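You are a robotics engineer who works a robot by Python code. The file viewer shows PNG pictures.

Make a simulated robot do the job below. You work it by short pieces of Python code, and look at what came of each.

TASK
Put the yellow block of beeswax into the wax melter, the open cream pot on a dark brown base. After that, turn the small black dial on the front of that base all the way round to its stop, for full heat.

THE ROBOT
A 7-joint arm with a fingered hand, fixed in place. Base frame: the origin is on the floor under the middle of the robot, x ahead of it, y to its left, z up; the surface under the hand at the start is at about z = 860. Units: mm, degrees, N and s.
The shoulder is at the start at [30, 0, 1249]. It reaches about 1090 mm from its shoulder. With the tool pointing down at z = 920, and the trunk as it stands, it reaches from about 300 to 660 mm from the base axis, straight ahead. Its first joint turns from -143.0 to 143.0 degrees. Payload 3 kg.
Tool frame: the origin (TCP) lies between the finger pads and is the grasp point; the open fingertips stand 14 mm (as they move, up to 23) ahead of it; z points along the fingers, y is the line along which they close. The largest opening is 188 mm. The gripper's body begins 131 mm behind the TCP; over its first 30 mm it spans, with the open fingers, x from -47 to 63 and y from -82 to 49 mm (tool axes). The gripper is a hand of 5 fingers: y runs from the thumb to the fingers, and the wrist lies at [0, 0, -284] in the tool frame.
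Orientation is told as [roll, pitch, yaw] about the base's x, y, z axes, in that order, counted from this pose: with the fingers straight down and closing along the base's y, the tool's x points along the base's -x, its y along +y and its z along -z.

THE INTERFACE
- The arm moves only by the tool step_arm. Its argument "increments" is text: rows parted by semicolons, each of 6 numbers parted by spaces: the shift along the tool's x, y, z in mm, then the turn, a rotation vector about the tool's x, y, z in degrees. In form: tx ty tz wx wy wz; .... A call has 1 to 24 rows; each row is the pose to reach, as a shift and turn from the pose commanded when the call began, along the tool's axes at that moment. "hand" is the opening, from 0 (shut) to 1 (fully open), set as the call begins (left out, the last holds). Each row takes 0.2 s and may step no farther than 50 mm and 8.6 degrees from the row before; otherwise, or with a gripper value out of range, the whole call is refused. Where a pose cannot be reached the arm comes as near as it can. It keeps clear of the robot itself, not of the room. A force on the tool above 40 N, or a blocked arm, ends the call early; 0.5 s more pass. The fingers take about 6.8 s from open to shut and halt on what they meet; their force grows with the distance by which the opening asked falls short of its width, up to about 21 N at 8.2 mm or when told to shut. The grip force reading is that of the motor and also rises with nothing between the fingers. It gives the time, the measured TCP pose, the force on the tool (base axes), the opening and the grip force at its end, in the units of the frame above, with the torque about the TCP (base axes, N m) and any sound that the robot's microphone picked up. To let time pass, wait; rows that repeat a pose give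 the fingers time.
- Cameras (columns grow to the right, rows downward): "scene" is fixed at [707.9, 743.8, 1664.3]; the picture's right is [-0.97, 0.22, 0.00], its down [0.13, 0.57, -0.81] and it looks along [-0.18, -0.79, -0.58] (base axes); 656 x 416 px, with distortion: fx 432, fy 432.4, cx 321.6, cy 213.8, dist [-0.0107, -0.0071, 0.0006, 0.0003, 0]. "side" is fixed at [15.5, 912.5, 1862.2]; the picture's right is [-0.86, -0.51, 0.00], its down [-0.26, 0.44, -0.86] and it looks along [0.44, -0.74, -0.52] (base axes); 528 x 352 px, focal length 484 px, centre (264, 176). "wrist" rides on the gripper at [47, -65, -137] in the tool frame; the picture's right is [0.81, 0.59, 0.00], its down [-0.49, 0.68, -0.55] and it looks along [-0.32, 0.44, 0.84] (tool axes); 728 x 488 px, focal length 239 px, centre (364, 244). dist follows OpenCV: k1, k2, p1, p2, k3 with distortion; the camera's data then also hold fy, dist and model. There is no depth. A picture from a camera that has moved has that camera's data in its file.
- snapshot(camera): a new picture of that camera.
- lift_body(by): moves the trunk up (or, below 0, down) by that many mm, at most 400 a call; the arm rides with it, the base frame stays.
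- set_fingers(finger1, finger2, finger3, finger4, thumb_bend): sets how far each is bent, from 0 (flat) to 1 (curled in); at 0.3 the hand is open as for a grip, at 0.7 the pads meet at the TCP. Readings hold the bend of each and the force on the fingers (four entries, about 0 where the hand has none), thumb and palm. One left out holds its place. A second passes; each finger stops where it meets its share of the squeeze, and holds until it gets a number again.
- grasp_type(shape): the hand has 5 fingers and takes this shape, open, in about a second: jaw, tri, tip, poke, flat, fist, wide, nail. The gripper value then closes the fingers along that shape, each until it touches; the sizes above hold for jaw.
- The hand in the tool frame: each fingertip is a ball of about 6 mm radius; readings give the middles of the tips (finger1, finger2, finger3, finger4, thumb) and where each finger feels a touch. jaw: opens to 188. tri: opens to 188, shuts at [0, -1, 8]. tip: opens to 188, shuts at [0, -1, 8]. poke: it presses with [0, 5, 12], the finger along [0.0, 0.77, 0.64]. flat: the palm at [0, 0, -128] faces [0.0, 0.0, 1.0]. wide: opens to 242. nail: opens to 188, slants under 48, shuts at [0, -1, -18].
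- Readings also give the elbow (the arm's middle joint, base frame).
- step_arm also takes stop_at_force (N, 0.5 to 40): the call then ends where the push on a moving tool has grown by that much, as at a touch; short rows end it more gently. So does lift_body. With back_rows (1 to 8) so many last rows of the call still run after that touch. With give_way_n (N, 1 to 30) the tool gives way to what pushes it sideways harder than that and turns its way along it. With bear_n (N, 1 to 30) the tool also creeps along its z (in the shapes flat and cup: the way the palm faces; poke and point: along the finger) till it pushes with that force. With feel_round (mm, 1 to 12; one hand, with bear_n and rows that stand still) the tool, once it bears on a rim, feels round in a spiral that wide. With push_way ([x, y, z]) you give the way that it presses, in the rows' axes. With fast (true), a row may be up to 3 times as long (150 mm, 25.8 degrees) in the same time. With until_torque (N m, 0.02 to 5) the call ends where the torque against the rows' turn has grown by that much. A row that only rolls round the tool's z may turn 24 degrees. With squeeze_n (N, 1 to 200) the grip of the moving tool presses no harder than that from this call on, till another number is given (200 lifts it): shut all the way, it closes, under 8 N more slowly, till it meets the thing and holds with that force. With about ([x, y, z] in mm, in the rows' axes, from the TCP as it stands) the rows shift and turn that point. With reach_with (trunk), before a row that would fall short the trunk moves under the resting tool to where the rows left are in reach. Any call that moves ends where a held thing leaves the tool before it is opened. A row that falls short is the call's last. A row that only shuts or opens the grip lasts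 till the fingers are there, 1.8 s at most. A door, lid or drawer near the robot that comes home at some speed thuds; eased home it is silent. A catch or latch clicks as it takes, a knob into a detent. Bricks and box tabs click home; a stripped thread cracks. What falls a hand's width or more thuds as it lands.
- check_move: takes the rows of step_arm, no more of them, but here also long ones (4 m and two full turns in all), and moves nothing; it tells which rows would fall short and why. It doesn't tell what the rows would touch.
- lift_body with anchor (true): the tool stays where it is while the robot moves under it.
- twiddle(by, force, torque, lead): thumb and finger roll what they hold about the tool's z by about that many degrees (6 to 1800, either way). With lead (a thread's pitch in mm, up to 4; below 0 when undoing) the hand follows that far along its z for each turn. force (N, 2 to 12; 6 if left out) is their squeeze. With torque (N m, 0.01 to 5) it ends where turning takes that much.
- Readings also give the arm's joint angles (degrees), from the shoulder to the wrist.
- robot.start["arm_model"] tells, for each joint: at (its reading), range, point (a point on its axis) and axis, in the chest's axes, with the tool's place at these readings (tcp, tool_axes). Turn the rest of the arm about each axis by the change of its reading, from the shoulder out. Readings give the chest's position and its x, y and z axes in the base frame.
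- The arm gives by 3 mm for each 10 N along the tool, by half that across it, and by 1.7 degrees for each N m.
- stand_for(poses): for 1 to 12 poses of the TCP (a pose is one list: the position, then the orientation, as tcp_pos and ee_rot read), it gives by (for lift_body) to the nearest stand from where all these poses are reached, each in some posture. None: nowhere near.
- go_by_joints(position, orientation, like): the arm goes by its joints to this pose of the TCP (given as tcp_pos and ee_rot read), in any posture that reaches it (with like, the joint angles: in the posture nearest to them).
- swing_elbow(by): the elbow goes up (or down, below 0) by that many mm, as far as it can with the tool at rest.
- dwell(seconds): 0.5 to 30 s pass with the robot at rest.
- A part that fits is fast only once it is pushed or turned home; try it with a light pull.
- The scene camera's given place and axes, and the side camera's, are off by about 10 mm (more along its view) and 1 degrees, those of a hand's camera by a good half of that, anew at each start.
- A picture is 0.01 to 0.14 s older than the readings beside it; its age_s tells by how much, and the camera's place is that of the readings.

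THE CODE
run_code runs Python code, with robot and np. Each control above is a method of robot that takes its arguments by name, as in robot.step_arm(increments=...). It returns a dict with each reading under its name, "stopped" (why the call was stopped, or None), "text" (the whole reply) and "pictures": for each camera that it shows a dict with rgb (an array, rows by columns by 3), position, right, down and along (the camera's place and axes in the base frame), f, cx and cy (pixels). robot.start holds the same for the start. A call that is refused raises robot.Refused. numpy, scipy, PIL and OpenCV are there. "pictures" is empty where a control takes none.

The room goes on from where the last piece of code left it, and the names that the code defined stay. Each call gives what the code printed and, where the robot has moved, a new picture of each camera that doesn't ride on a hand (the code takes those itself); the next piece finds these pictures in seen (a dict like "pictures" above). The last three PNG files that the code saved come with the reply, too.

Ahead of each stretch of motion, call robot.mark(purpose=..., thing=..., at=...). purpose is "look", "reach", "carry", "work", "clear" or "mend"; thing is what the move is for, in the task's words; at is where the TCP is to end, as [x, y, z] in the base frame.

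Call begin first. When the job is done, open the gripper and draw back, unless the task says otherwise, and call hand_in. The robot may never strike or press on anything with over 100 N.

Request:
begin()

```text
The code runs in /workdir/runs/start0.
time: 0.0
tcp_pos: [520.2, -111.8, 1397.2]
ee_rot: [0.0, 0.1, 0.0]
contact_force: [0.5, 1.0, 0.2]
torque: [0.01, 0.04, 0.0]
gripper_width: 187.9
grasp_force: 0.0
shape: jaw
bend: [0.3, 0.3, 0.3, 0.3, 0.3]
finger forces: [0.0, 0.1, 0.1, 0.0, 0.1, 0.0]
fingertips: [[95.4, -30.8, 7.8], [59.3, 80.9, 7.9], [-58.6, 81.2, 8.4], [-95.0, -31.2, 8.5], [-0.1, -100.3, 8.1]]
joint angles: [-5.8, 13.2, 9.9, 5.5, -16.8, 38.6, -104.6]
elbow: [323.7, -61.9, 1690.7]
trunk travel left (down, up): [-358.0, 132.0]
chest position: [0.6, -0.2, 1333.3]
chest axes: [[1.0, 0.0, 0.0], [0.0, 1.0, 0.0], [0.0, 0.0, 1.0]]
at 0 s; pictures: scene, side
```

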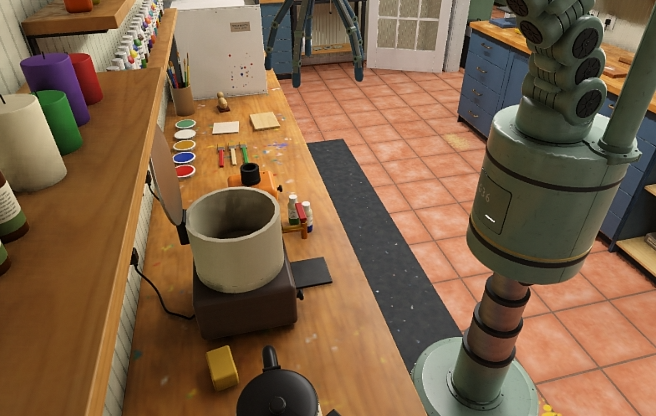

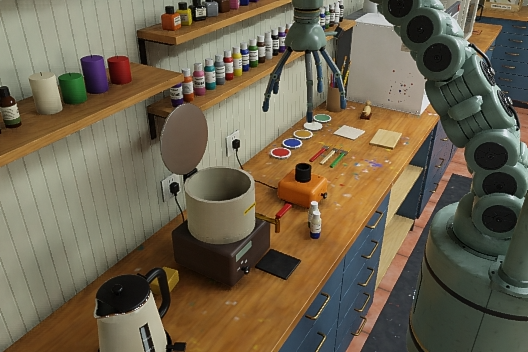

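```python
from PIL import Image
import cv2, json
print(robot.start.keys())
print(robot.start['arm_model'])
P=robot.start['pictures']
for k,v in P.items():
    print(k,{a:b for a,b in v.items() if a!='rgb'})
w=robot.snapshot(camera='wrist')
print(w['text'])
W0=w['pictures']['wrist']
print({a:b for a,b in W0.items() if a!='rgb'})
def crop(p,box,s,name):
    im=Image.fromarray(np.asarray(p['rgb']).astype(np.uint8)).crop(box)
    im=im.resize((int(im.width*s),int(im.height*s)),Image.BICUBIC); im.save(name)
crop(P['scene'],(150,150,370,416),4,'a.png')
crop(P['side'],(80,150,340,352),4,'b.png')
crop(W0,(0,0,728,488),2,'c.png')
```

```text
dict_keys(['stopped', 'text', 'time', 'tcp_pos', 'ee_rot', 'contact_force', 'torque', 'gripper_width', 'grasp_force', 'shape', 'bend', 'finger forces', 'fingertips', 'joint angles', 'elbow', 'trunk travel left (down, up)', 'chest position', 'chest axes', 'pictures', 'arm_model'])
{'at': [-5.79, 13.19, 9.88, 5.51, -16.81, 38.56, -104.56], 'range': [[-141.0, 141.0], [-24.0, 37.0], [-36.0, 36.0], [-17.0, 37.0], [-164.0, 164.0], [-39.0, 39.0], [-172.0, 172.0]], 'point': [[30.0, 0.0, -85.0], [70.5, 4.1, 113.3], [147.8, 1.5, 206.1], [324.8, -61.6, 357.1], [377.7, -75.4, 383.3], [520.6, -112.5, 346.8], [520.6, -112.5, 286.8]], 'axis': [[0.0, 0.0, -1.0], [-0.3028, 2.9847, 0.0], [1.534, 0.1556, -1.2738], [0.4772, 3.832, 1.0429], [0.8723, -0.2266, 0.4333], [0.754, 2.9037, 0.0003], [0.0, 0.0001, -1.0]], 'slides': [False, False, False, False, False, False, False], 'tcp': [520.6, -112.4, 63.0], 'tool_axes': [[-1.0, -0.0001, 0.0], [-0.0001, 1.0, 0.0001], [0.0, 0.0001, -1.0]]}
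scene {'position': array([ 707.9,  743.8, 1664.3]), 'right': array([-0.9747,  0.2237,  0.    ]), 'down': array([ 0.1308,  0.5697, -0.8114]), 'along': array([-0.1815, -0.7908, -0.5846]), 'f': 432.0, 'cx': 321.6, 'cy': 213.8, 'fy': 432.4, 'dist': array([-0.0107, -0.0071,  0.0006,  0.0003,  0.    ]), 'model': 'radial', 'age_s': 0.033}
wrist {'position': array([ 474. , -177.1, 1533.3]), 'right': array([-0.8088,  0.5881, -0.    ]), 'down': array([0.4929, 0.678 , 0.5453]), 'along': array([ 0.3207,  0.4411, -0.8382]), 'f': 239.4, 'cx': 364.0, 'cy': 244.0, 'age_s': 0.034}
side {'position': array([  15.5,  912.5, 1862.2]), 'right': array([-0.8605, -0.5095,  0.    ]), 'down': array([-0.2634,  0.4449, -0.856 ]), 'along': array([ 0.4361, -0.7366, -0.517 ]), 'f': 483.6, 'cx': 264.0, 'cy': 176.0, 'age_s': 0.041}
taken
{'position': array([ 474. , -177.1, 1533.3]), 'right': array([-0.8088,  0.5881, -0.    ]), 'down': array([0.4929, 0.678 , 0.5453]), 'along': array([ 0.3207,  0.4411, -0.8382]), 'f': 239.4, 'cx': 364.0, 'cy': 244.0, 'age_s': 0.034}
at 0 s; pictures: a.png, b.png, c.png
```

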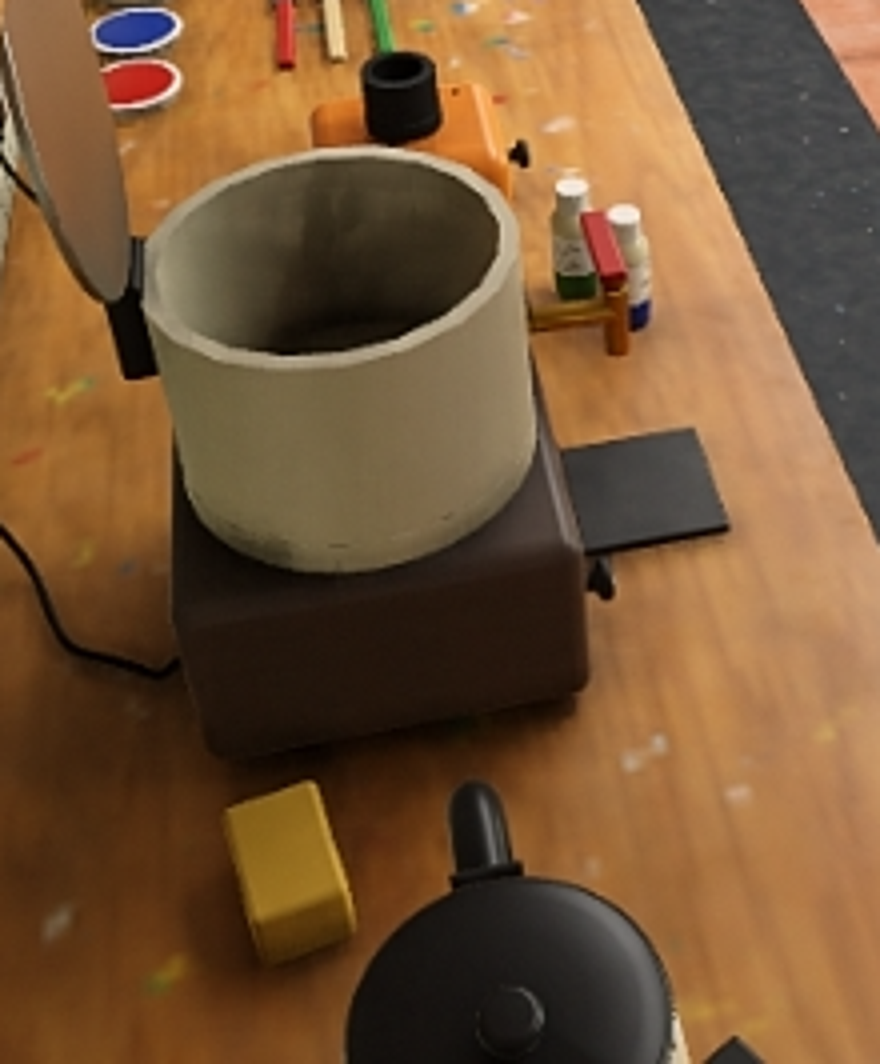

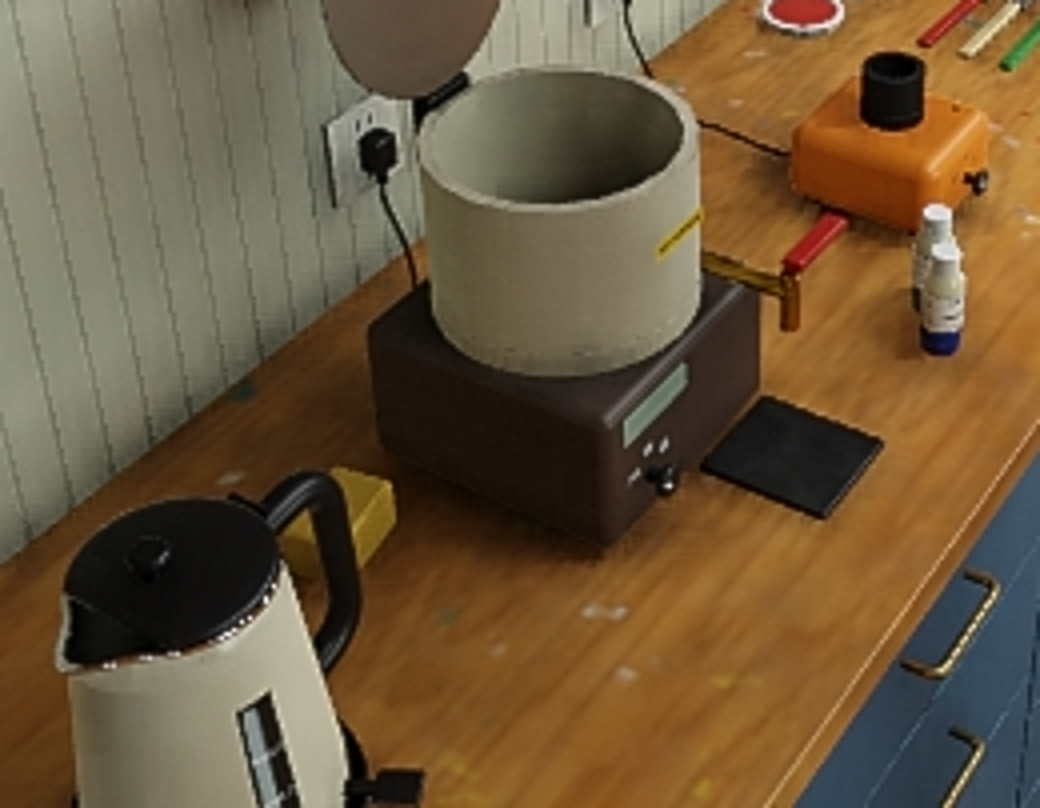

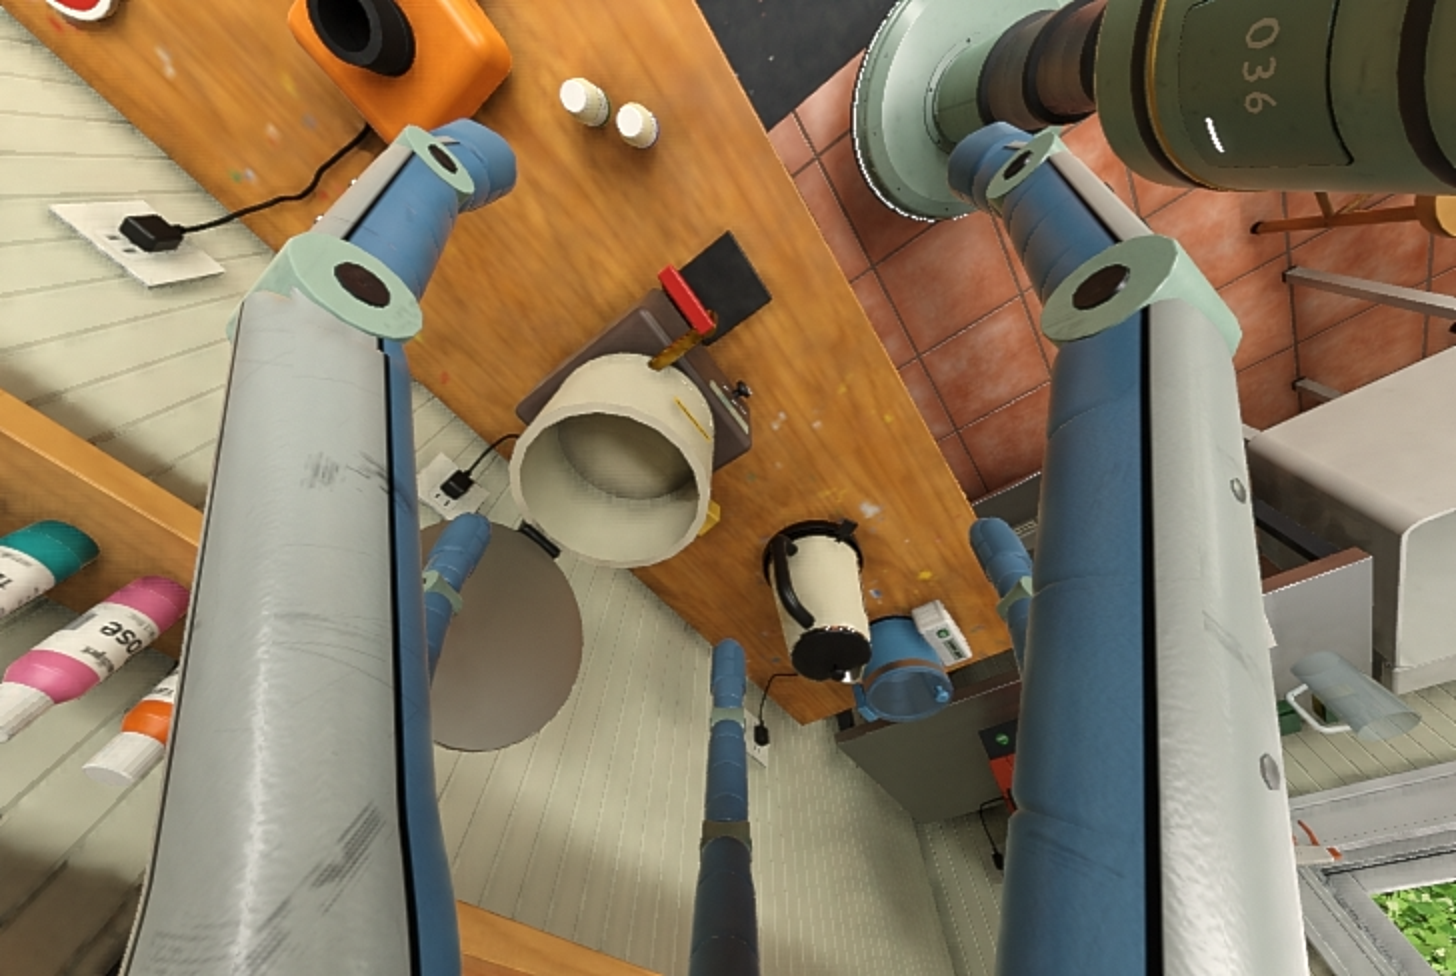

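```python
from scipy.spatial.transform import Rotation as Rot
from scipy.optimize import least_squares
np.set_printoptions(precision=1,suppress=True,linewidth=150)
def camR(c): 
    M=np.array([c['right'],c['down'],c['along']],float); U,S,Vt=np.linalg.svd(M); return U@Vt
def proj(c,X):
    X=np.atleast_2d(np.array(X,float)); q=(X-c['position'])@camR(c).T
    x=q[:,0]/q[:,2]; y=q[:,1]/q[:,2]
    if 'dist' in c:
        k1,k2,p1,p2,k3=c['dist']; r=x*x+y*y; s=1+k1*r+k2*r*r+k3*r**3
        x,y=x*s+2*p1*x*y+p2*(r+2*x*x), y*s+p1*(r+2*y*y)+2*p2*x*y
    return np.c_[c['f']*x+c['cx'],c.get('fy',c['f'])*y+c['cy']]
def ray(c,uv):
    K=np.array([[c['f'],0,c['cx']],[0,c.get('fy',c['f']),c['cy']],[0,0,1.]])
    p=cv2.undistortPoints(np.array([[uv]],float),K,np.array(c.get('dist',np.zeros(5)),float))[0,0]
    d=camR(c).T@np.r_[p,1]; return np.array(c['position'],float),d/np.linalg.norm(d)
def onz(c,uv,z):
    o,d=ray(c,uv); return o+d*(z-o[2])/d[2]
def tri(obs):
    A=np.zeros((3,3));b=np.zeros(3);L=[]
    for c,uv in obs:
        o,d=ray(c,uv);M=np.eye(3)-np.outer(d,d);A+=M;b+=M@o;L.append((M,o))
    X=np.linalg.solve(A,b);return X,np.array([np.linalg.norm(M@(X-o)) for M,o in L])
S0=P['scene'];D0=P['side']
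sc=lambda u,v:(150+u/4,150+v/4); sd=lambda u,v:(80+u/4,150+v/4); wr=lambda u,v:(u/2,v/2)
pts={'mat1':(sc(695,428),sd(884,441),wr(728,231)),'mat2':(sc(729,529),sd(824,517),wr(772,297)),
'dial':(sc(608,580),sd(669,481),wr(744,388)),'cap1':(sc(572,187),sd(936,212),wr(577,96)),'cap2':(sc(624,213),sd(945,250),wr(632,122)),
'kknob':(sc(510,1015),sd(148,550),wr(832,660)),'spout':(sc(619,353),sd(790,329),None),'red':(sc(594,213),sd(838,213),wr(667,270)),'orange':(sc(399,67),sd(893,66),wr(345,10))}
for k,v in pts.items():
    print(k,*tri([(c,u) for c,u in zip((S0,D0,W0),v) if u]))
crop(S0,(190,330,260,400),12,'a.png')
crop(D0,(210,225,280,295),14,'b.png')
crop(W0,(320,140,400,280),8,'c.png')
```

```text
mat1 [ 502.8 -131.9  867.2] [2.5 2.6 4.2]
mat2 [502.5 -35.  865.2] [1.7 1.4 3. ]
dial [594.8  31.9 909.5] [2.6 1.7 4. ]
cap1 [ 550.5 -312.5  957.8] [2.1 2.3 1.4]
cap2 [ 520.9 -267.4  958.9] [2.4 3.  1.9]
kknob [ 698.8  394.7 1086.1] [6.5 6.5 4. ]
spout [560.6 -86.6 981.5] [0.4 0.4]
red [ 561.5 -152.7 1045.3] [1.2 3.3 2.4]
orange [ 660.9 -453.4  994.7] [2.7 1.  1.7]
at 0 s; pictures: a.png, b.png, c.png
```

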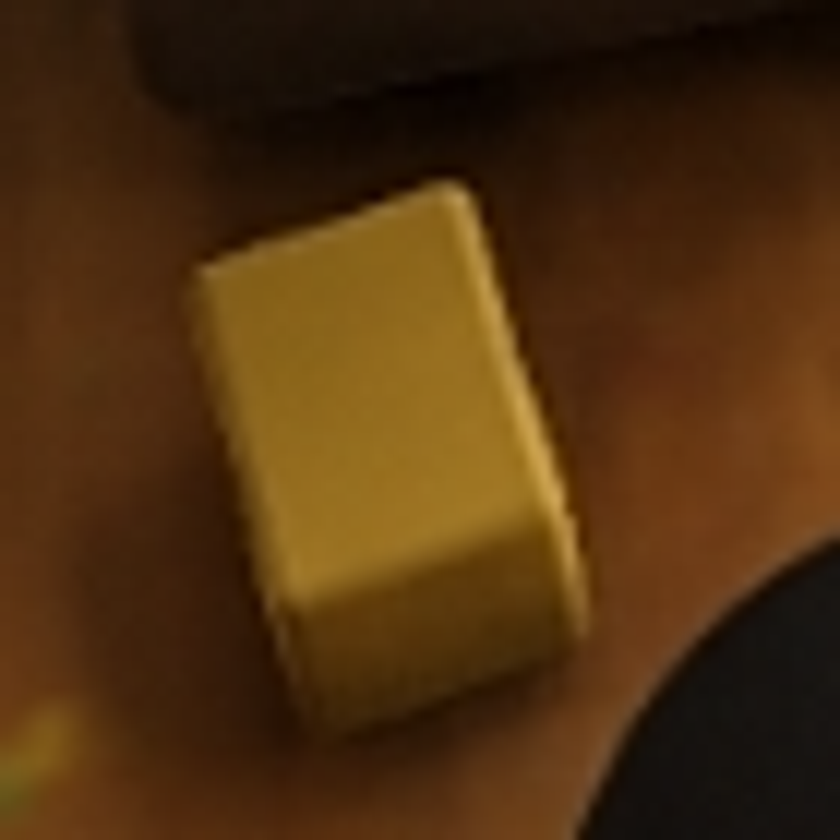

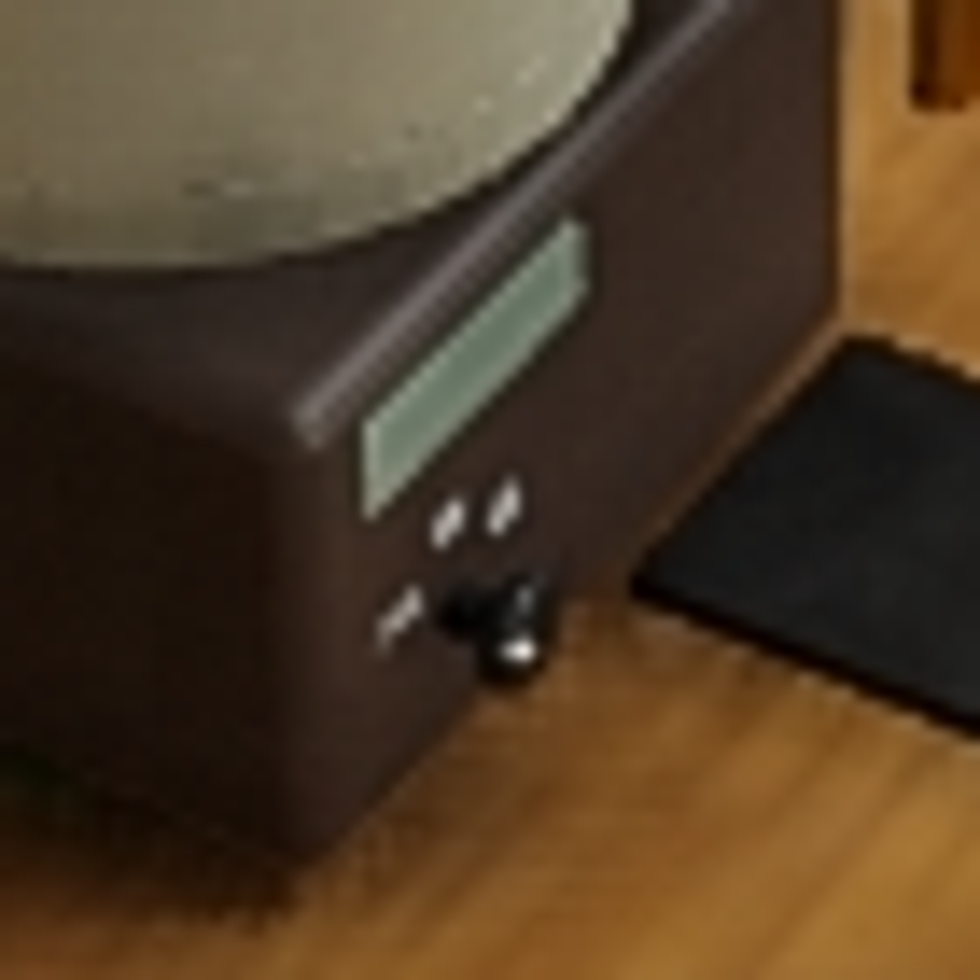

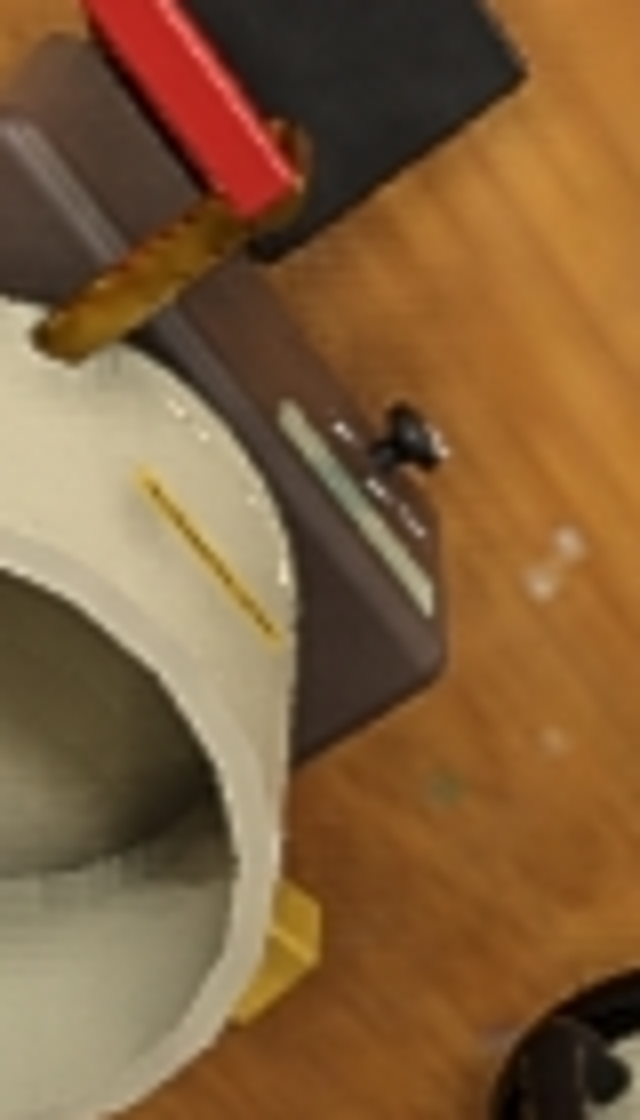

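```python
crop(S0,(0,0,400,260),3.5,'a.png')
crop(D0,(0,0,400,260),3.5,'b.png')
crop(W0,(200,100,500,400),4,'c.png')
R0=np.diag([-1.,1,-1])
def Rof(rpy): return Rot.from_euler('xyz',rpy,degrees=True).as_matrix()@R0
def rpyof(R): return Rot.from_matrix(R@R0.T).as_euler('xyz',degrees=True)
st=robot.start
tips=np.array(st['fingertips'])@Rof(st['ee_rot']).T+st['tcp_pos']
print(tips); print(proj(S0,tips)*3.5); print(proj(D0,tips)*3.5); print(proj(W0,tips)*2)
```

```text
[[ 424.8 -142.6 1389.6]
 [ 460.9  -30.9 1389.4]
 [ 578.8  -30.6 1388.7]
 [ 615.2 -143.  1388.5]
 [ 520.3 -212.1 1389.1]]
[[1254.   220.4]
 [1250.1  285.5]
 [1035.9  303.7]
 [ 940.3  244. ]
 [1076.5  199.1]]
[[1185.4  372.5]
 [1069.4  418.5]
 [ 918.   383.7]
 [ 952.6  323.2]
 [1105.4  317.2]]
[[967.9 171.6]
 [983.6 525.5]
 [731.1 645.4]
 [479.9 524.3]
 [497.  171.3]]
at 0 s; pictures: a.png, b.png, c.png
```

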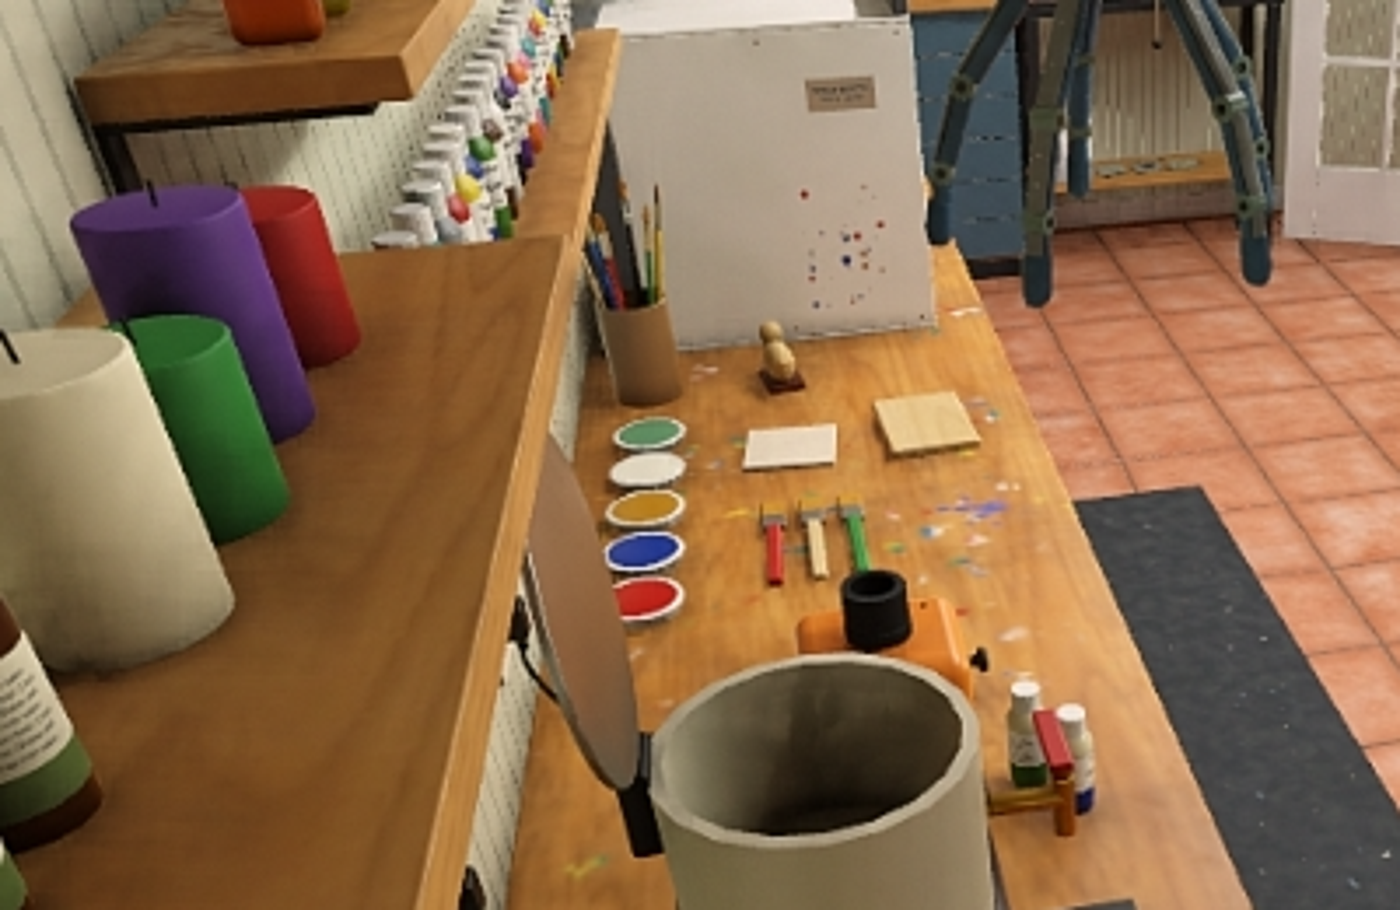

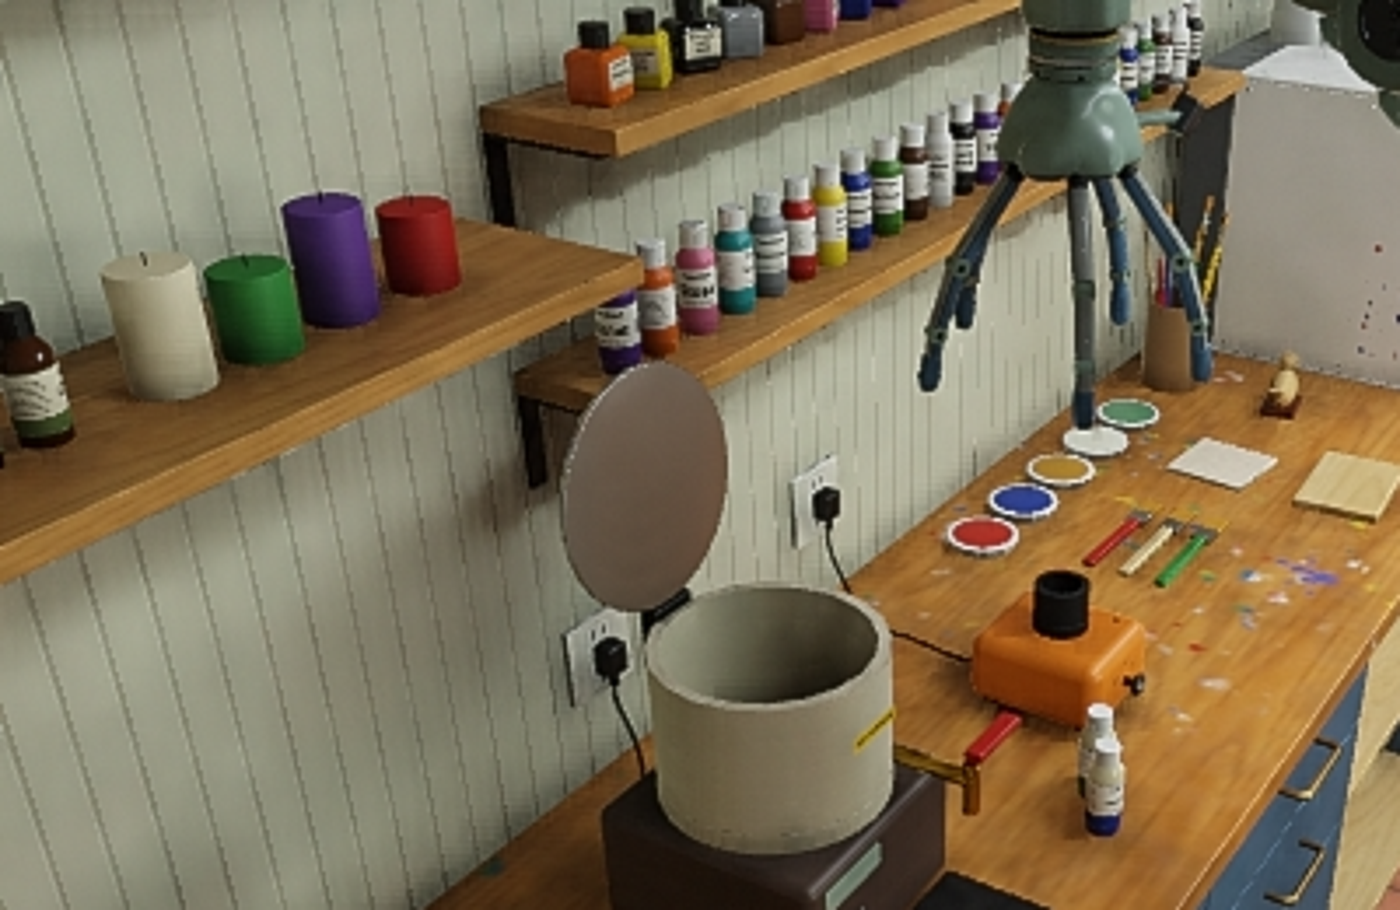

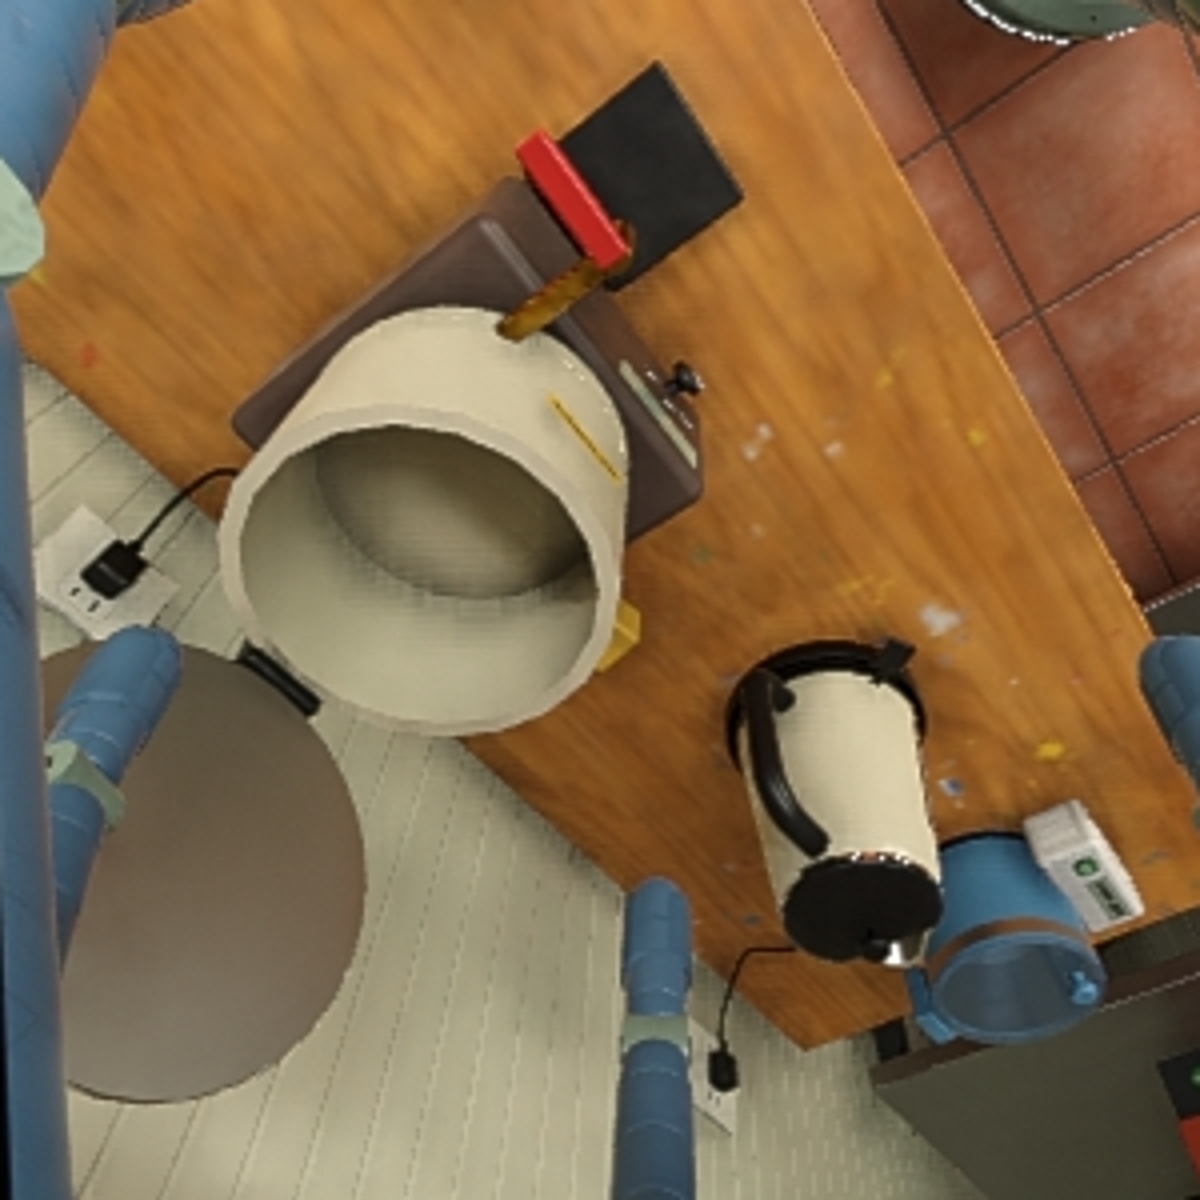

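```python
s35=lambda u,v:(u/3.5,v/3.5); w4=lambda u,v:(200+u/4,100+v/4)
cams={'S':('S',S0),'D':('D',D0),'W0':('W',W0)}
OBS=[] # (cam,pt,uv,sigma)
def add(n,sig=0.6,**k):
    for c,uv in k.items():
        if uv is not None: OBS.append((c,n,np.array(uv,float),sig))
for k,v in pts.items():
    if k not in('kknob','dial'): add(k,S=v[0],D=v[1],W0=v[2])
add('kknob',1,S=sc(510,1015),D=sd(148,548),W0=w4(877,950))
add('mat3',D=sd(701,466),W0=w4(613,292))
add('shelfc',S=s35(563,236),D=s35(641,261))
add('ushelf',S=s35(402,56),D=s35(614,127))
add('ushelfb',S=s35(76,80),D=s35(481,107))
add('pg',S=s35(649,432),D=s35(1128,412)); add('py',S=s35(645,507),D=s35(1061,468)); add('pb',S=s35(644,550),D=s35(1023,499))
add('c1',S=s35(743,468),D=s35(1168,468)); add('c2',S=s35(836,461),D=s35(1238,487)); add('c3',S=s35(836,424),D=s35(1278,459))
add('wp',S=s35(155,205),D=s35(321,204)); add('wg',1,S=s35(131,340),D=s35(246,268))
add('sp1',S=sc(657,746),D=sd(617,611),W0=w4(764,432)); add('sp2',S=sc(738,794),D=sd(625,674),W0=w4(833,448)); add('sp3',S=sc(632,760),D=sd(592,611),W0=w4(753,450))
add('sp4',S=sc(57,922),D=sd(232,478)); add('sp5',S=sc(25,457),W0=w4(89,354))
add('okn',S=sc(524,154),D=sd(981,181))
KN={}
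for i,(a,b,c) in enumerate([(None,(1201,372),None),((1256,272),(1084,418),(990,536)),((1038,293),(929,381),(728,656)),((939,232),(965,319),(472,531)),((1078,186),(1120,315),None)]):
    add(f't{i}',0.8,S=a and s35(*a),D=b and s35(*b)); KN[f't{i}']=tips[i]+[0,0,1.5]
    if c: add(f't{i}',4,W0=wr(*c))
ZK={k:(860,2.) for k in('sp1','sp2','sp3','sp4','sp5')}
def adj(c,p):
    R=camR(c); d=dict(c); Rn=Rot.from_rotvec(np.radians(p[3:])).as_matrix()@R
    d['position']=c['position']+R.T@p[:3]; d['right'],d['down'],d['along']=Rn; return d
def BA(verbose=True):
    global CP,C,XP
    names=sorted({o[1] for o in OBS if o[1] not in KN})
    X0=[tri([(cams[o[0]][1],o[2]) for o in OBS if o[1]==n])[0] for n in names]
    def unp(x):
        CP={'S':x[:6],'D':x[6:12],'W':x[12:18]}
        return CP,{k:adj(c,CP[g]) for k,(g,c) in cams.items()},{**dict(zip(names,x[18:].reshape(-1,3))),**KN}
    def f(x):
        CP,C,X=unp(x)
        r=[(proj(C[c],X[n])[0]-uv)/s for c,n,uv,s in OBS]
        r+=[CP['S']/[6,6,10,.6,.6,.6],CP['D']/[6,6,10,.6,.6,.6],CP['W']/[3,3,5,.35,.35,.35]]
        r+=[[(X[k][2]-z)/s] for k,(z,s) in ZK.items()]
        return np.concatenate(r)
    s=least_squares(f,np.r_[np.zeros(18),np.ravel(X0)],loss='soft_l1',f_scale=2)
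    CP,C,XP=unp(s.x)
    print({k:np.round(v,2).tolist() for k,v in CP.items()})
    if verbose:
        for n in XP: print(n,XP[n],[ (c,round(float(np.linalg.norm(proj(C[c],XP[n])[0]-uv)),1)) for c,m,uv,s_ in OBS if m==n])
BA()
```

```text
{'S': [-1.47, -1.2, 8.82, 0.25, 0.15, -0.47], 'D': [-6.1, -1.8, 7.84, 0.07, 0.06, 0.37], 'W': [-0.72, -0.81, 2.76, 0.07, -0.11, 0.57]}
c1 [  785.7 -1008.5   860.7] [('S', 0.2), ('D', 0.3)]
c2 [ 674.8 -976.5  873.2] [('S', 0.1), ('D', 0.1)]
c3 [  666.3 -1100.1   865.7] [('S', 0.2), ('D', 0.2)]
cap1 [ 555.9 -310.8  956.7] [('S', 0.2), ('D', 0.2), ('W0', 0.2)]
cap2 [ 526.5 -266.2  957.7] [('S', 0.2), ('D', 0.3), ('W0', 0.0)]
kknob [ 697.2  403.4 1101.3] [('S', 0.1), ('D', 0.4), ('W0', 0.5)]
mat1 [ 508.5 -131.6  866. ] [('S', 0.7), ('D', 0.2), ('W0', 0.7)]
mat2 [507.6 -35.2 863.7] [('S', 0.3), ('D', 0.2), ('W0', 0.1)]
mat3 [615.6 -34.5 865. ] [('D', 0.5), ('W0', 0.4)]
okn [ 574.5 -447.4  903.5] [('S', 0.1), ('D', 0.2)]
orange [ 665.3 -450.3  994.2] [('S', 0.2), ('D', 0.9), ('W0', 0.4)]
pb [ 895.  -801.   873.9] [('S', 0.1), ('D', 0.1)]
pg [  897.3 -1120.1   872. ] [('S', 0.1), ('D', 0.1)]
py [ 897.3 -912.1  870.9] [('S', 0.0), ('D', 0.0)]
red [ 566.2 -151.  1043.8] [('S', 0.5), ('D', 0.7), ('W0', 0.1)]
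shelfc [ 802.5    2.  1446.6] [('S', 0.3), ('D', 0.6)]
sp1 [588.1 118.5 860.3] [('S', 0.1), ('D', 0.2), ('W0', 0.1)]
sp2 [551.9 161.2 860.1] [('S', 0.3), ('D', 0.3), ('W0', 0.1)]
sp3 [603.5 126.  860.4] [('S', 0.4), ('D', 0.2), ('W0', 0.3)]
sp4 [914.  155.3 859.5] [('S', 0.2), ('D', 0.3)]
sp5 [ 956.7 -217.9  859.5] [('S', 0.1), ('W0', 0.2)]
spout [566.1 -82.2 983.3] [('S', 0.0), ('D', 0.0)]
ushelf [ 860.9  -48.7 1518.1] [('S', 0.5), ('D', 1.2)]
ushelfb [ 999.   -54.5 1515.4] [('S', 0.1), ('D', 0.1)]
wg [ 892.9  264.  1503.6] [('S', 0.3), ('D', 0.7)]
wp [ 897.7  195.7 1523.2] [('S', 0.0), ('D', 0.1)]
t0 [ 424.8 -142.6 1391.1] [('D', 0.5)]
t1 [ 460.9  -30.9 1390.9] [('S', 0.4), ('D', 0.5), ('W0', 1.6)]
t2 [ 578.8  -30.6 1390.2] [('S', 0.3), ('D', 0.3), ('W0', 2.6)]
t3 [ 615.2 -143.  1390. ] [('S', 0.5), ('D', 0.3), ('W0', 2.7)]
t4 [ 520.3 -212.1 1390.6] [('S', 0.2), ('D', 0.4)]
at 0 s; pictures: none, as the robot has not moved
```

```python
S,D,Wc=C['S'],C['D'],C['W0']
b12=lambda u,v:(190+u/12,330+v/12); w8=lambda u,v:(320+u/8,140+v/8); d14=lambda u,v:(210+u/14,225+v/14)
print('blk top near-right',tri([(S,b12(462,178)),(D,sd(392,483)),(Wc,w8(318,962))]))
print('blk top far-right',tri([(S,b12(188,266)),(D,sd(338,466))]))
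for z in (895,900,905):
    q=[onz(S,b12(*u),z) for u in[(462,175),(186,266),(292,612),(562,503)]];print(z,np.array(q),np.mean(q,0))
print('bottom',onz(S,b12(320,748),860),onz(S,b12(592,640),860),onz(D,sd(397,525),860))
# rim
def fitcirc(obs,x0):
    def f(p):
        return [np.hypot(*(onz(c,u,p[2])[:2]-p[:2]))-p[3] for c,u in obs]
    s=least_squares(f,x0);return s.x,np.abs(s.fun).max()
rim=[(Wc,w4(*u)) for u in[(240,560),(258,490),(320,440),(400,424),(480,440),(560,495),(597,590),(575,660),(520,705),(450,722),(380,712),(290,660)]]+[(S,sc(*u)) for u in[(160,285),(190,225),(250,183),(350,160),(450,175),(500,230),(470,290),(400,333),(300,354),(200,337)]]+[(D,sd(*u)) for u in[(435,145),(470,95),(560,73),(650,90),(685,135),(650,180),(560,203),(480,190)]]
print('rim inner',fitcirc(rim,[740,-40,1150,90]))
print('floor',fitcirc([(Wc,w4(*u)) for u in[(317,470),(335,520),(380,570),(440,595),(500,598),(560,578),(590,550)]],[740,-40,1000,90]))
for z in (980,990,1000,1010,1020): print(z,[onz(Wc,w4(*u),z)[:2] for u in[(317,470),(380,570),(500,598),(590,550)]])
print('hinge',tri([(S,sc(135,238)),(D,sd(466,78)),(Wc,w4(245,650))]))
print('lidtop',tri([(D,s35(655,362)),(Wc,w4(100,1095))]))
print('base corner top',tri([(S,sc(578,548)),(D,d14(305,425)),(Wc,w8(437,668))]))
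print('base bottom',onz(S,sc(215,760),865),onz(S,sc(588,692),865),onz(D,sd(605,548),865),onz(D,sd(382,452),865))
print('disp',tri([(D,d14(578,215)),(Wc,w8(277,415))]),tri([(D,d14(365,428)),(Wc,w8(432,620))]))
print('dial',tri([(S,sc(606,579)),(D,d14(520,630)),(Wc,w8(416,435))]))
print('khandle top',tri([(S,sc(475,800)),(D,sd(315,480)),(Wc,w4(778,805))]))
print('kettle base',onz(Wc,w4(728,720),875),onz(Wc,w4(925,720),875),onz(Wc,w4(830,640),875))
print('edge',onz(Wc,w4(810,0),860),onz(Wc,w4(1140,620),860))
print('wall',onz(Wc,w4(620,890),860))
print('shelf edge',onz(S,s35(415,905),1446),onz(D,s35(0,548),1446), tri([(S,s35(572,270)),(D,s35(642,283))]))
```

```text
blk top near-right (array([753. , 167.5, 943.4]), array([18.7, 11.4, 11.2]))
blk top far-right (array([823.7, 132.5, 895.6]), array([0.1, 0.1]))
895 [[775.9 123.8 895. ]
 [824.1 132.1 895. ]
 [808.1 205.  895. ]
 [763.3 194.7 895. ]] [792.8 163.9 895. ]
900 [[775.4 127.8 900. ]
 [823.4 136.  900. ]
 [807.5 208.5 900. ]
 [762.9 198.2 900. ]] [792.3 167.6 900. ]
905 [[775.  131.8 905. ]
 [822.6 140.  905. ]
 [806.8 211.9 905. ]
 [762.6 201.7 905. ]] [791.7 171.4 905. ]
bottom [809.  207.7 860. ] [762.8 197.9 860. ] [774.  130.3 860. ]
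rim inner (array([ 727.5,  -27.2, 1128.8,   88.1]), np.float64(5.17064875253422))
floor (array([ 475.1, -176.9, 1530.5,    0. ]), np.float64(1.4680964189922228e-06))
980 [array([815.5, -77.4]), array([836.6,   1.1]), array([784.7,  66.4]), array([709.4,  71.6])]
990 [array([809.3, -79.2]), array([830. ,  -2.1]), array([779. ,  61.9]), array([705.2,  67. ])]
1000 [array([803.1, -81. ]), array([823.4,  -5.4]), array([773.4,  57.5]), array([700.9,  62.5])]
1010 [array([796.9, -82.9]), array([816.9,  -8.6]), array([767.8,  53.1]), array([696.7,  58. ])]
1020 [array([790.8, -84.7]), array([810.3, -11.8]), array([762.2,  48.7]), array([692.4,  53.5])]
hinge (array([ 828.1,  -53.1, 1133.3]), array([1.5, 1.8, 0.7]))
lidtop (array([ 817.9,  -22. , 1355.1]), array([0.2, 0.2]))
base corner top (array([621.9,  76. , 985.5]), array([2.1, 1.2, 2.3]))
base bottom [832.   74.5 865. ] [619.7  75.6 865. ] [627.3  75.2 865. ] [830.8  78.3 865. ]
disp (array([617.8, -19.2, 975. ]), array([0.3, 0.3])) (array([616.5,  63.1, 979.1]), array([1.1, 1.1]))
dial (array([599.7,  32.6, 909.9]), array([0.6, 0.2, 0.8]))
khandle top (array([ 696.4,  278.5, 1055.9]), array([0.5, 1.7, 1.4]))
kettle base [762.5 334.5 875. ] [617.1 437.4 875. ] [642. 309. 875.]
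edge [ 416.1 -104.8  860. ] [417.8 455.3 860. ]
wall [993.8 480.5 860. ]
shelf edge [ 802.3  467.7 1446. ] [ 803.8  506.7 1446. ] (array([ 801.4,    4.4, 1430.7]), array([1.3, 1.3]))
at 0 s; pictures: none, as the robot has not moved
```

```python
def sf(poses):
    try:
        r=robot.stand_for(poses=[list(map(float,p)) for p in poses]); return r['text']
    except Exception as e: return 'ERR '+str(e)
G=[793,164,878,0,0,-79]
print(sf([G])); print(sf([[793,164,1190,0,0,-79]])); print(sf([[722,-27,1190,0,0,-79]]));print(sf([[722,-27,1025,0,0,-79]]))
print(sf([G,[780,164,1190,0,0,-79],[722,-27,1190,0,0,-79],[722,-27,1025,0,0,-79]]))
def Rdial(el,az=0,roll=0):
    # tool z toward +x, pitched down by el, thumb up at roll 0
    z=np.array([1.,0,0]);y=np.array([0,0,-1.]);x=np.cross(y,z)
    return Rot.from_euler('z',az,degrees=True).as_matrix()@Rot.from_euler('y',el,degrees=True).as_matrix()@np.c_[x,y,z]@Rot.from_euler('z',roll,degrees=True).as_matrix()
for el in (0,5,10,15,20,25,30,40,50,60,70):
    print(el,rpyof(Rdial(el)),sf([[595,33,910,*rpyof(Rdial(el))]]))
```

```text
by: None
by: None
by: None
by: None
by: None
0 [-90.   0.  90.] by: -100.0
5 [-85.  -0.  90.] by: -100.0
10 [-80.   0.  90.] by: -100.0
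15 [-75.   0.  90.] by: 0.0
20 [-70.   0.  90.] by: 0.0
25 [-65.  -0.  90.] by: 0.0
30 [-60.   0.  90.] by: 0.0
40 [-50.   0.  90.] by: 0.0
50 [-40.   0.  90.] by: 0.0
60 [-30.   0.  90.] by: 0.0
70 [-20.   0.  90.] by: 0.0
at 0 s; pictures: scene, side
```

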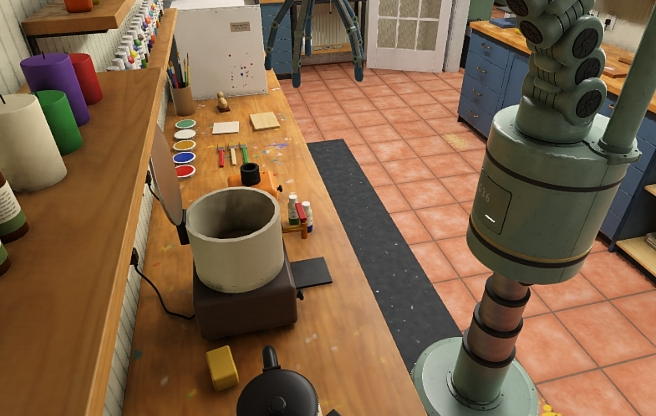

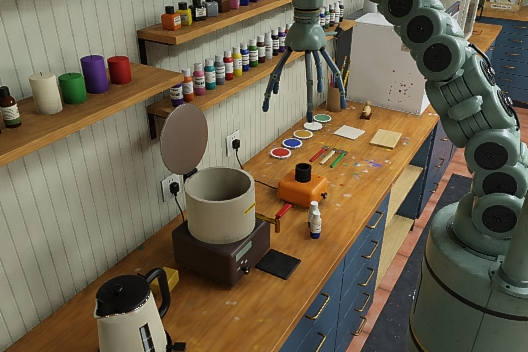

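```python
AM=robot.start['arm_model']; q0=np.array(AM['at']); RNG=np.array(AM['range']); PT=np.array(AM['point']); AX=np.array(AM['axis'])
TA=np.array(AM['tool_axes']).T
def fk(q,ch):
    R=np.eye(3);t=np.zeros(3);js=[]
    for i in range(7):
        js.append(R@PT[i]+t)
        Ri=cv2.Rodrigues(AX[i]*np.radians(q[i]-q0[i]))[0]
        t=t+R@(PT[i]-Ri@PT[i]);R=R@Ri
    c=np.array([0.6,-0.2,ch])
    return R@np.array(AM['tcp'])+t+c,R@TA,np.array(js)+c
def ik(p,R,ch,qi=None,reg=0.02):
    qi=np.clip(q0 if qi is None else qi,RNG[:,0]+.01,RNG[:,1]-.01)
    def f(q):
        a,B,_=fk(q,ch)
        return np.r_[a-p,5*np.degrees(Rot.from_matrix(B@R.T).as_rotvec()),reg*(q-qi)]
    s=least_squares(f,qi,bounds=(RNG[:,0],RNG[:,1]));return s.x,np.linalg.norm(s.fun[:6])
def Rlean(lean,az,roll=0): return Rdial(90-lean,az,roll)
print(rpyof(Rlean(0,11)))
for nm,p,az in [('grasp',[793,164,880],11),('above',[760,157,1180],11),('overpot',[727,-27,1175],-2),('inpot',[727,-27,1030],-2),('inpot2',[700,-27,1030],-2),('inpot3',[750,-27,1030],-2)]:
    print(nm,[(l,sf([[*p,*rpyof(Rlean(l,az))]])[4:]) for l in (0,3,6,10,15,20,25,30,35,40)])
```

```text
[ -0.   0. 101.]
grasp [(0, 'None'), (3, 'None'), (6, 'None'), (10, 'None'), (15, 'None'), (20, 'None'), (25, '-200.0'), (30, '-100.0'), (35, '0.0'), (40, '0.0')]
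above [(0, 'None'), (3, 'None'), (6, 'None'), (10, 'None'), (15, 'None'), (20, '100.0'), (25, '100.0'), (30, '0.0'), (35, '0.0'), (40, '0.0')]
overpot [(0, 'None'), (3, 'None'), (6, 'None'), (10, '100.0'), (15, '100.0'), (20, '0.0'), (25, '0.0'), (30, '0.0'), (35, '0.0'), (40, '0.0')]
inpot [(0, 'None'), (3, 'None'), (6, 'None'), (10, 'None'), (15, '0.0'), (20, '0.0'), (25, '0.0'), (30, '0.0'), (35, '0.0'), (40, '0.0')]
inpot2 [(0, 'None'), (3, 'None'), (6, '0.0'), (10, '0.0'), (15, '0.0'), (20, '0.0'), (25, '0.0'), (30, '0.0'), (35, '0.0'), (40, '0.0')]
inpot3 [(0, 'None'), (3, 'None'), (6, 'None'), (10, 'None'), (15, '0.0'), (20, '0.0'), (25, '0.0'), (30, '0.0'), (35, '0.0'), (40, '0.0')]
at 0 s; pictures: scene, side
```

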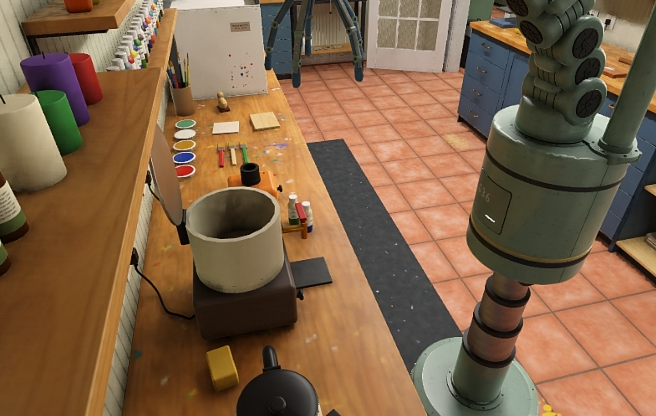

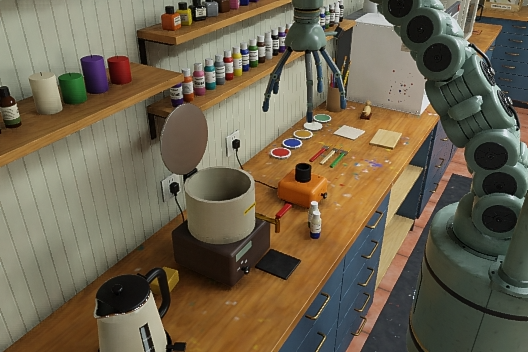

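```python
def Rth(lean,az,th): # camera direction th from 'far/up', counter-clockwise seen from behind the hand
    return Rlean(lean,az,-36-th)
print(Rth(0,0,72)@[47,-65,0])
qi=np.array([-11,20,0,10,0,20,72.])
for by in (0,-50,-100,-150,-200,-250,-300,-350):
    out=[]
    for nm,p,az in [('grasp',[793,164,895],11),('above',[700,150,1190],11),('over',[700,-27,1190],-2),('in',[745,-27,1045],-2)]:
        for l in range(10,45):
            q,e=ik(np.array(p,float),Rth(l,az,72),1333.3+by,qi)
            if e<0.5: break
        out.append((nm,l,np.round(q).tolist()))
    print(by,out)
```

```text
[24.6 76.3  0. ]
0 [('grasp', 44, [-16.0, 37.0, 1.0, -2.0, -1.0, 11.0, 76.0]), ('above', 17, [-15.0, 27.0, 1.0, -4.0, -1.0, 33.0, 74.0]), ('over', 14, [-4.0, 26.0, 4.0, -3.0, -1.0, 33.0, 70.0]), ('in', 28, [-4.0, 32.0, 4.0, -4.0, 2.0, 23.0, 71.0])]
-50 [('grasp', 44, [-16.0, 37.0, 2.0, -4.0, -1.0, 13.0, 75.0]), ('above', 18, [-14.0, 25.0, 0.0, -3.0, -1.0, 34.0, 75.0]), ('over', 15, [-4.0, 24.0, 4.0, -3.0, -2.0, 34.0, 70.0]), ('in', 25, [-4.0, 31.0, 4.0, -4.0, 1.0, 26.0, 71.0])]
-100 [('grasp', 44, [-17.0, 37.0, 2.0, -6.0, -1.0, 16.0, 75.0]), ('above', 19, [-16.0, 24.0, 2.0, -6.0, -2.0, 37.0, 73.0]), ('over', 16, [-3.0, 24.0, 3.0, -5.0, -2.0, 37.0, 71.0]), ('in', 24, [-5.0, 28.0, 4.0, -3.0, -0.0, 28.0, 70.0])]
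-150 [('grasp', 44, [-16.0, 35.0, 2.0, -6.0, -1.0, 18.0, 75.0]), ('above', 22, [-14.0, 22.0, 0.0, -3.0, -1.0, 35.0, 75.0]), ('over', 19, [-4.0, 21.0, 3.0, -3.0, -3.0, 36.0, 70.0]), ('in', 23, [-3.0, 28.0, 3.0, -5.0, -0.0, 32.0, 71.0])]
-200 [('grasp', 44, [-15.0, 32.0, 1.0, -4.0, -2.0, 18.0, 75.0]), ('above', 25, [-15.0, 20.0, 0.0, -4.0, -2.0, 37.0, 74.0]), ('over', 22, [-4.0, 20.0, 3.0, -4.0, -3.0, 38.0, 70.0]), ('in', 24, [-4.0, 25.0, 4.0, -4.0, -1.0, 32.0, 71.0])]
-250 [('grasp', 40, [-15.0, 31.0, 1.0, -5.0, -2.0, 22.0, 74.0]), ('above', 29, [-15.0, 19.0, 0.0, -4.0, -2.0, 37.0, 74.0]), ('over', 26, [-3.0, 19.0, 3.0, -4.0, -3.0, 38.0, 70.0]), ('in', 26, [-5.0, 23.0, 4.0, -2.0, -2.0, 31.0, 70.0])]
-300 [('grasp', 39, [-14.0, 28.0, 0.0, -3.0, -2.0, 23.0, 75.0]), ('above', 34, [-14.0, 17.0, -0.0, -3.0, -2.0, 36.0, 75.0]), ('over', 31, [-4.0, 17.0, 3.0, -3.0, -4.0, 37.0, 70.0]), ('in', 28, [-4.0, 22.0, 3.0, -3.0, -3.0, 33.0, 70.0])]
-350 [('grasp', 39, [-14.0, 26.0, 0.0, -3.0, -2.0, 25.0, 75.0]), ('above', 39, [-14.0, 16.0, -0.0, -4.0, -2.0, 37.0, 74.0]), ('over', 36, [-2.0, 16.0, 1.0, -6.0, -3.0, 39.0, 71.0]), ('in', 31, [-4.0, 20.0, 3.0, -4.0, -3.0, 34.0, 70.0])]
at 0 s; pictures: none, as the robot has not moved
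```

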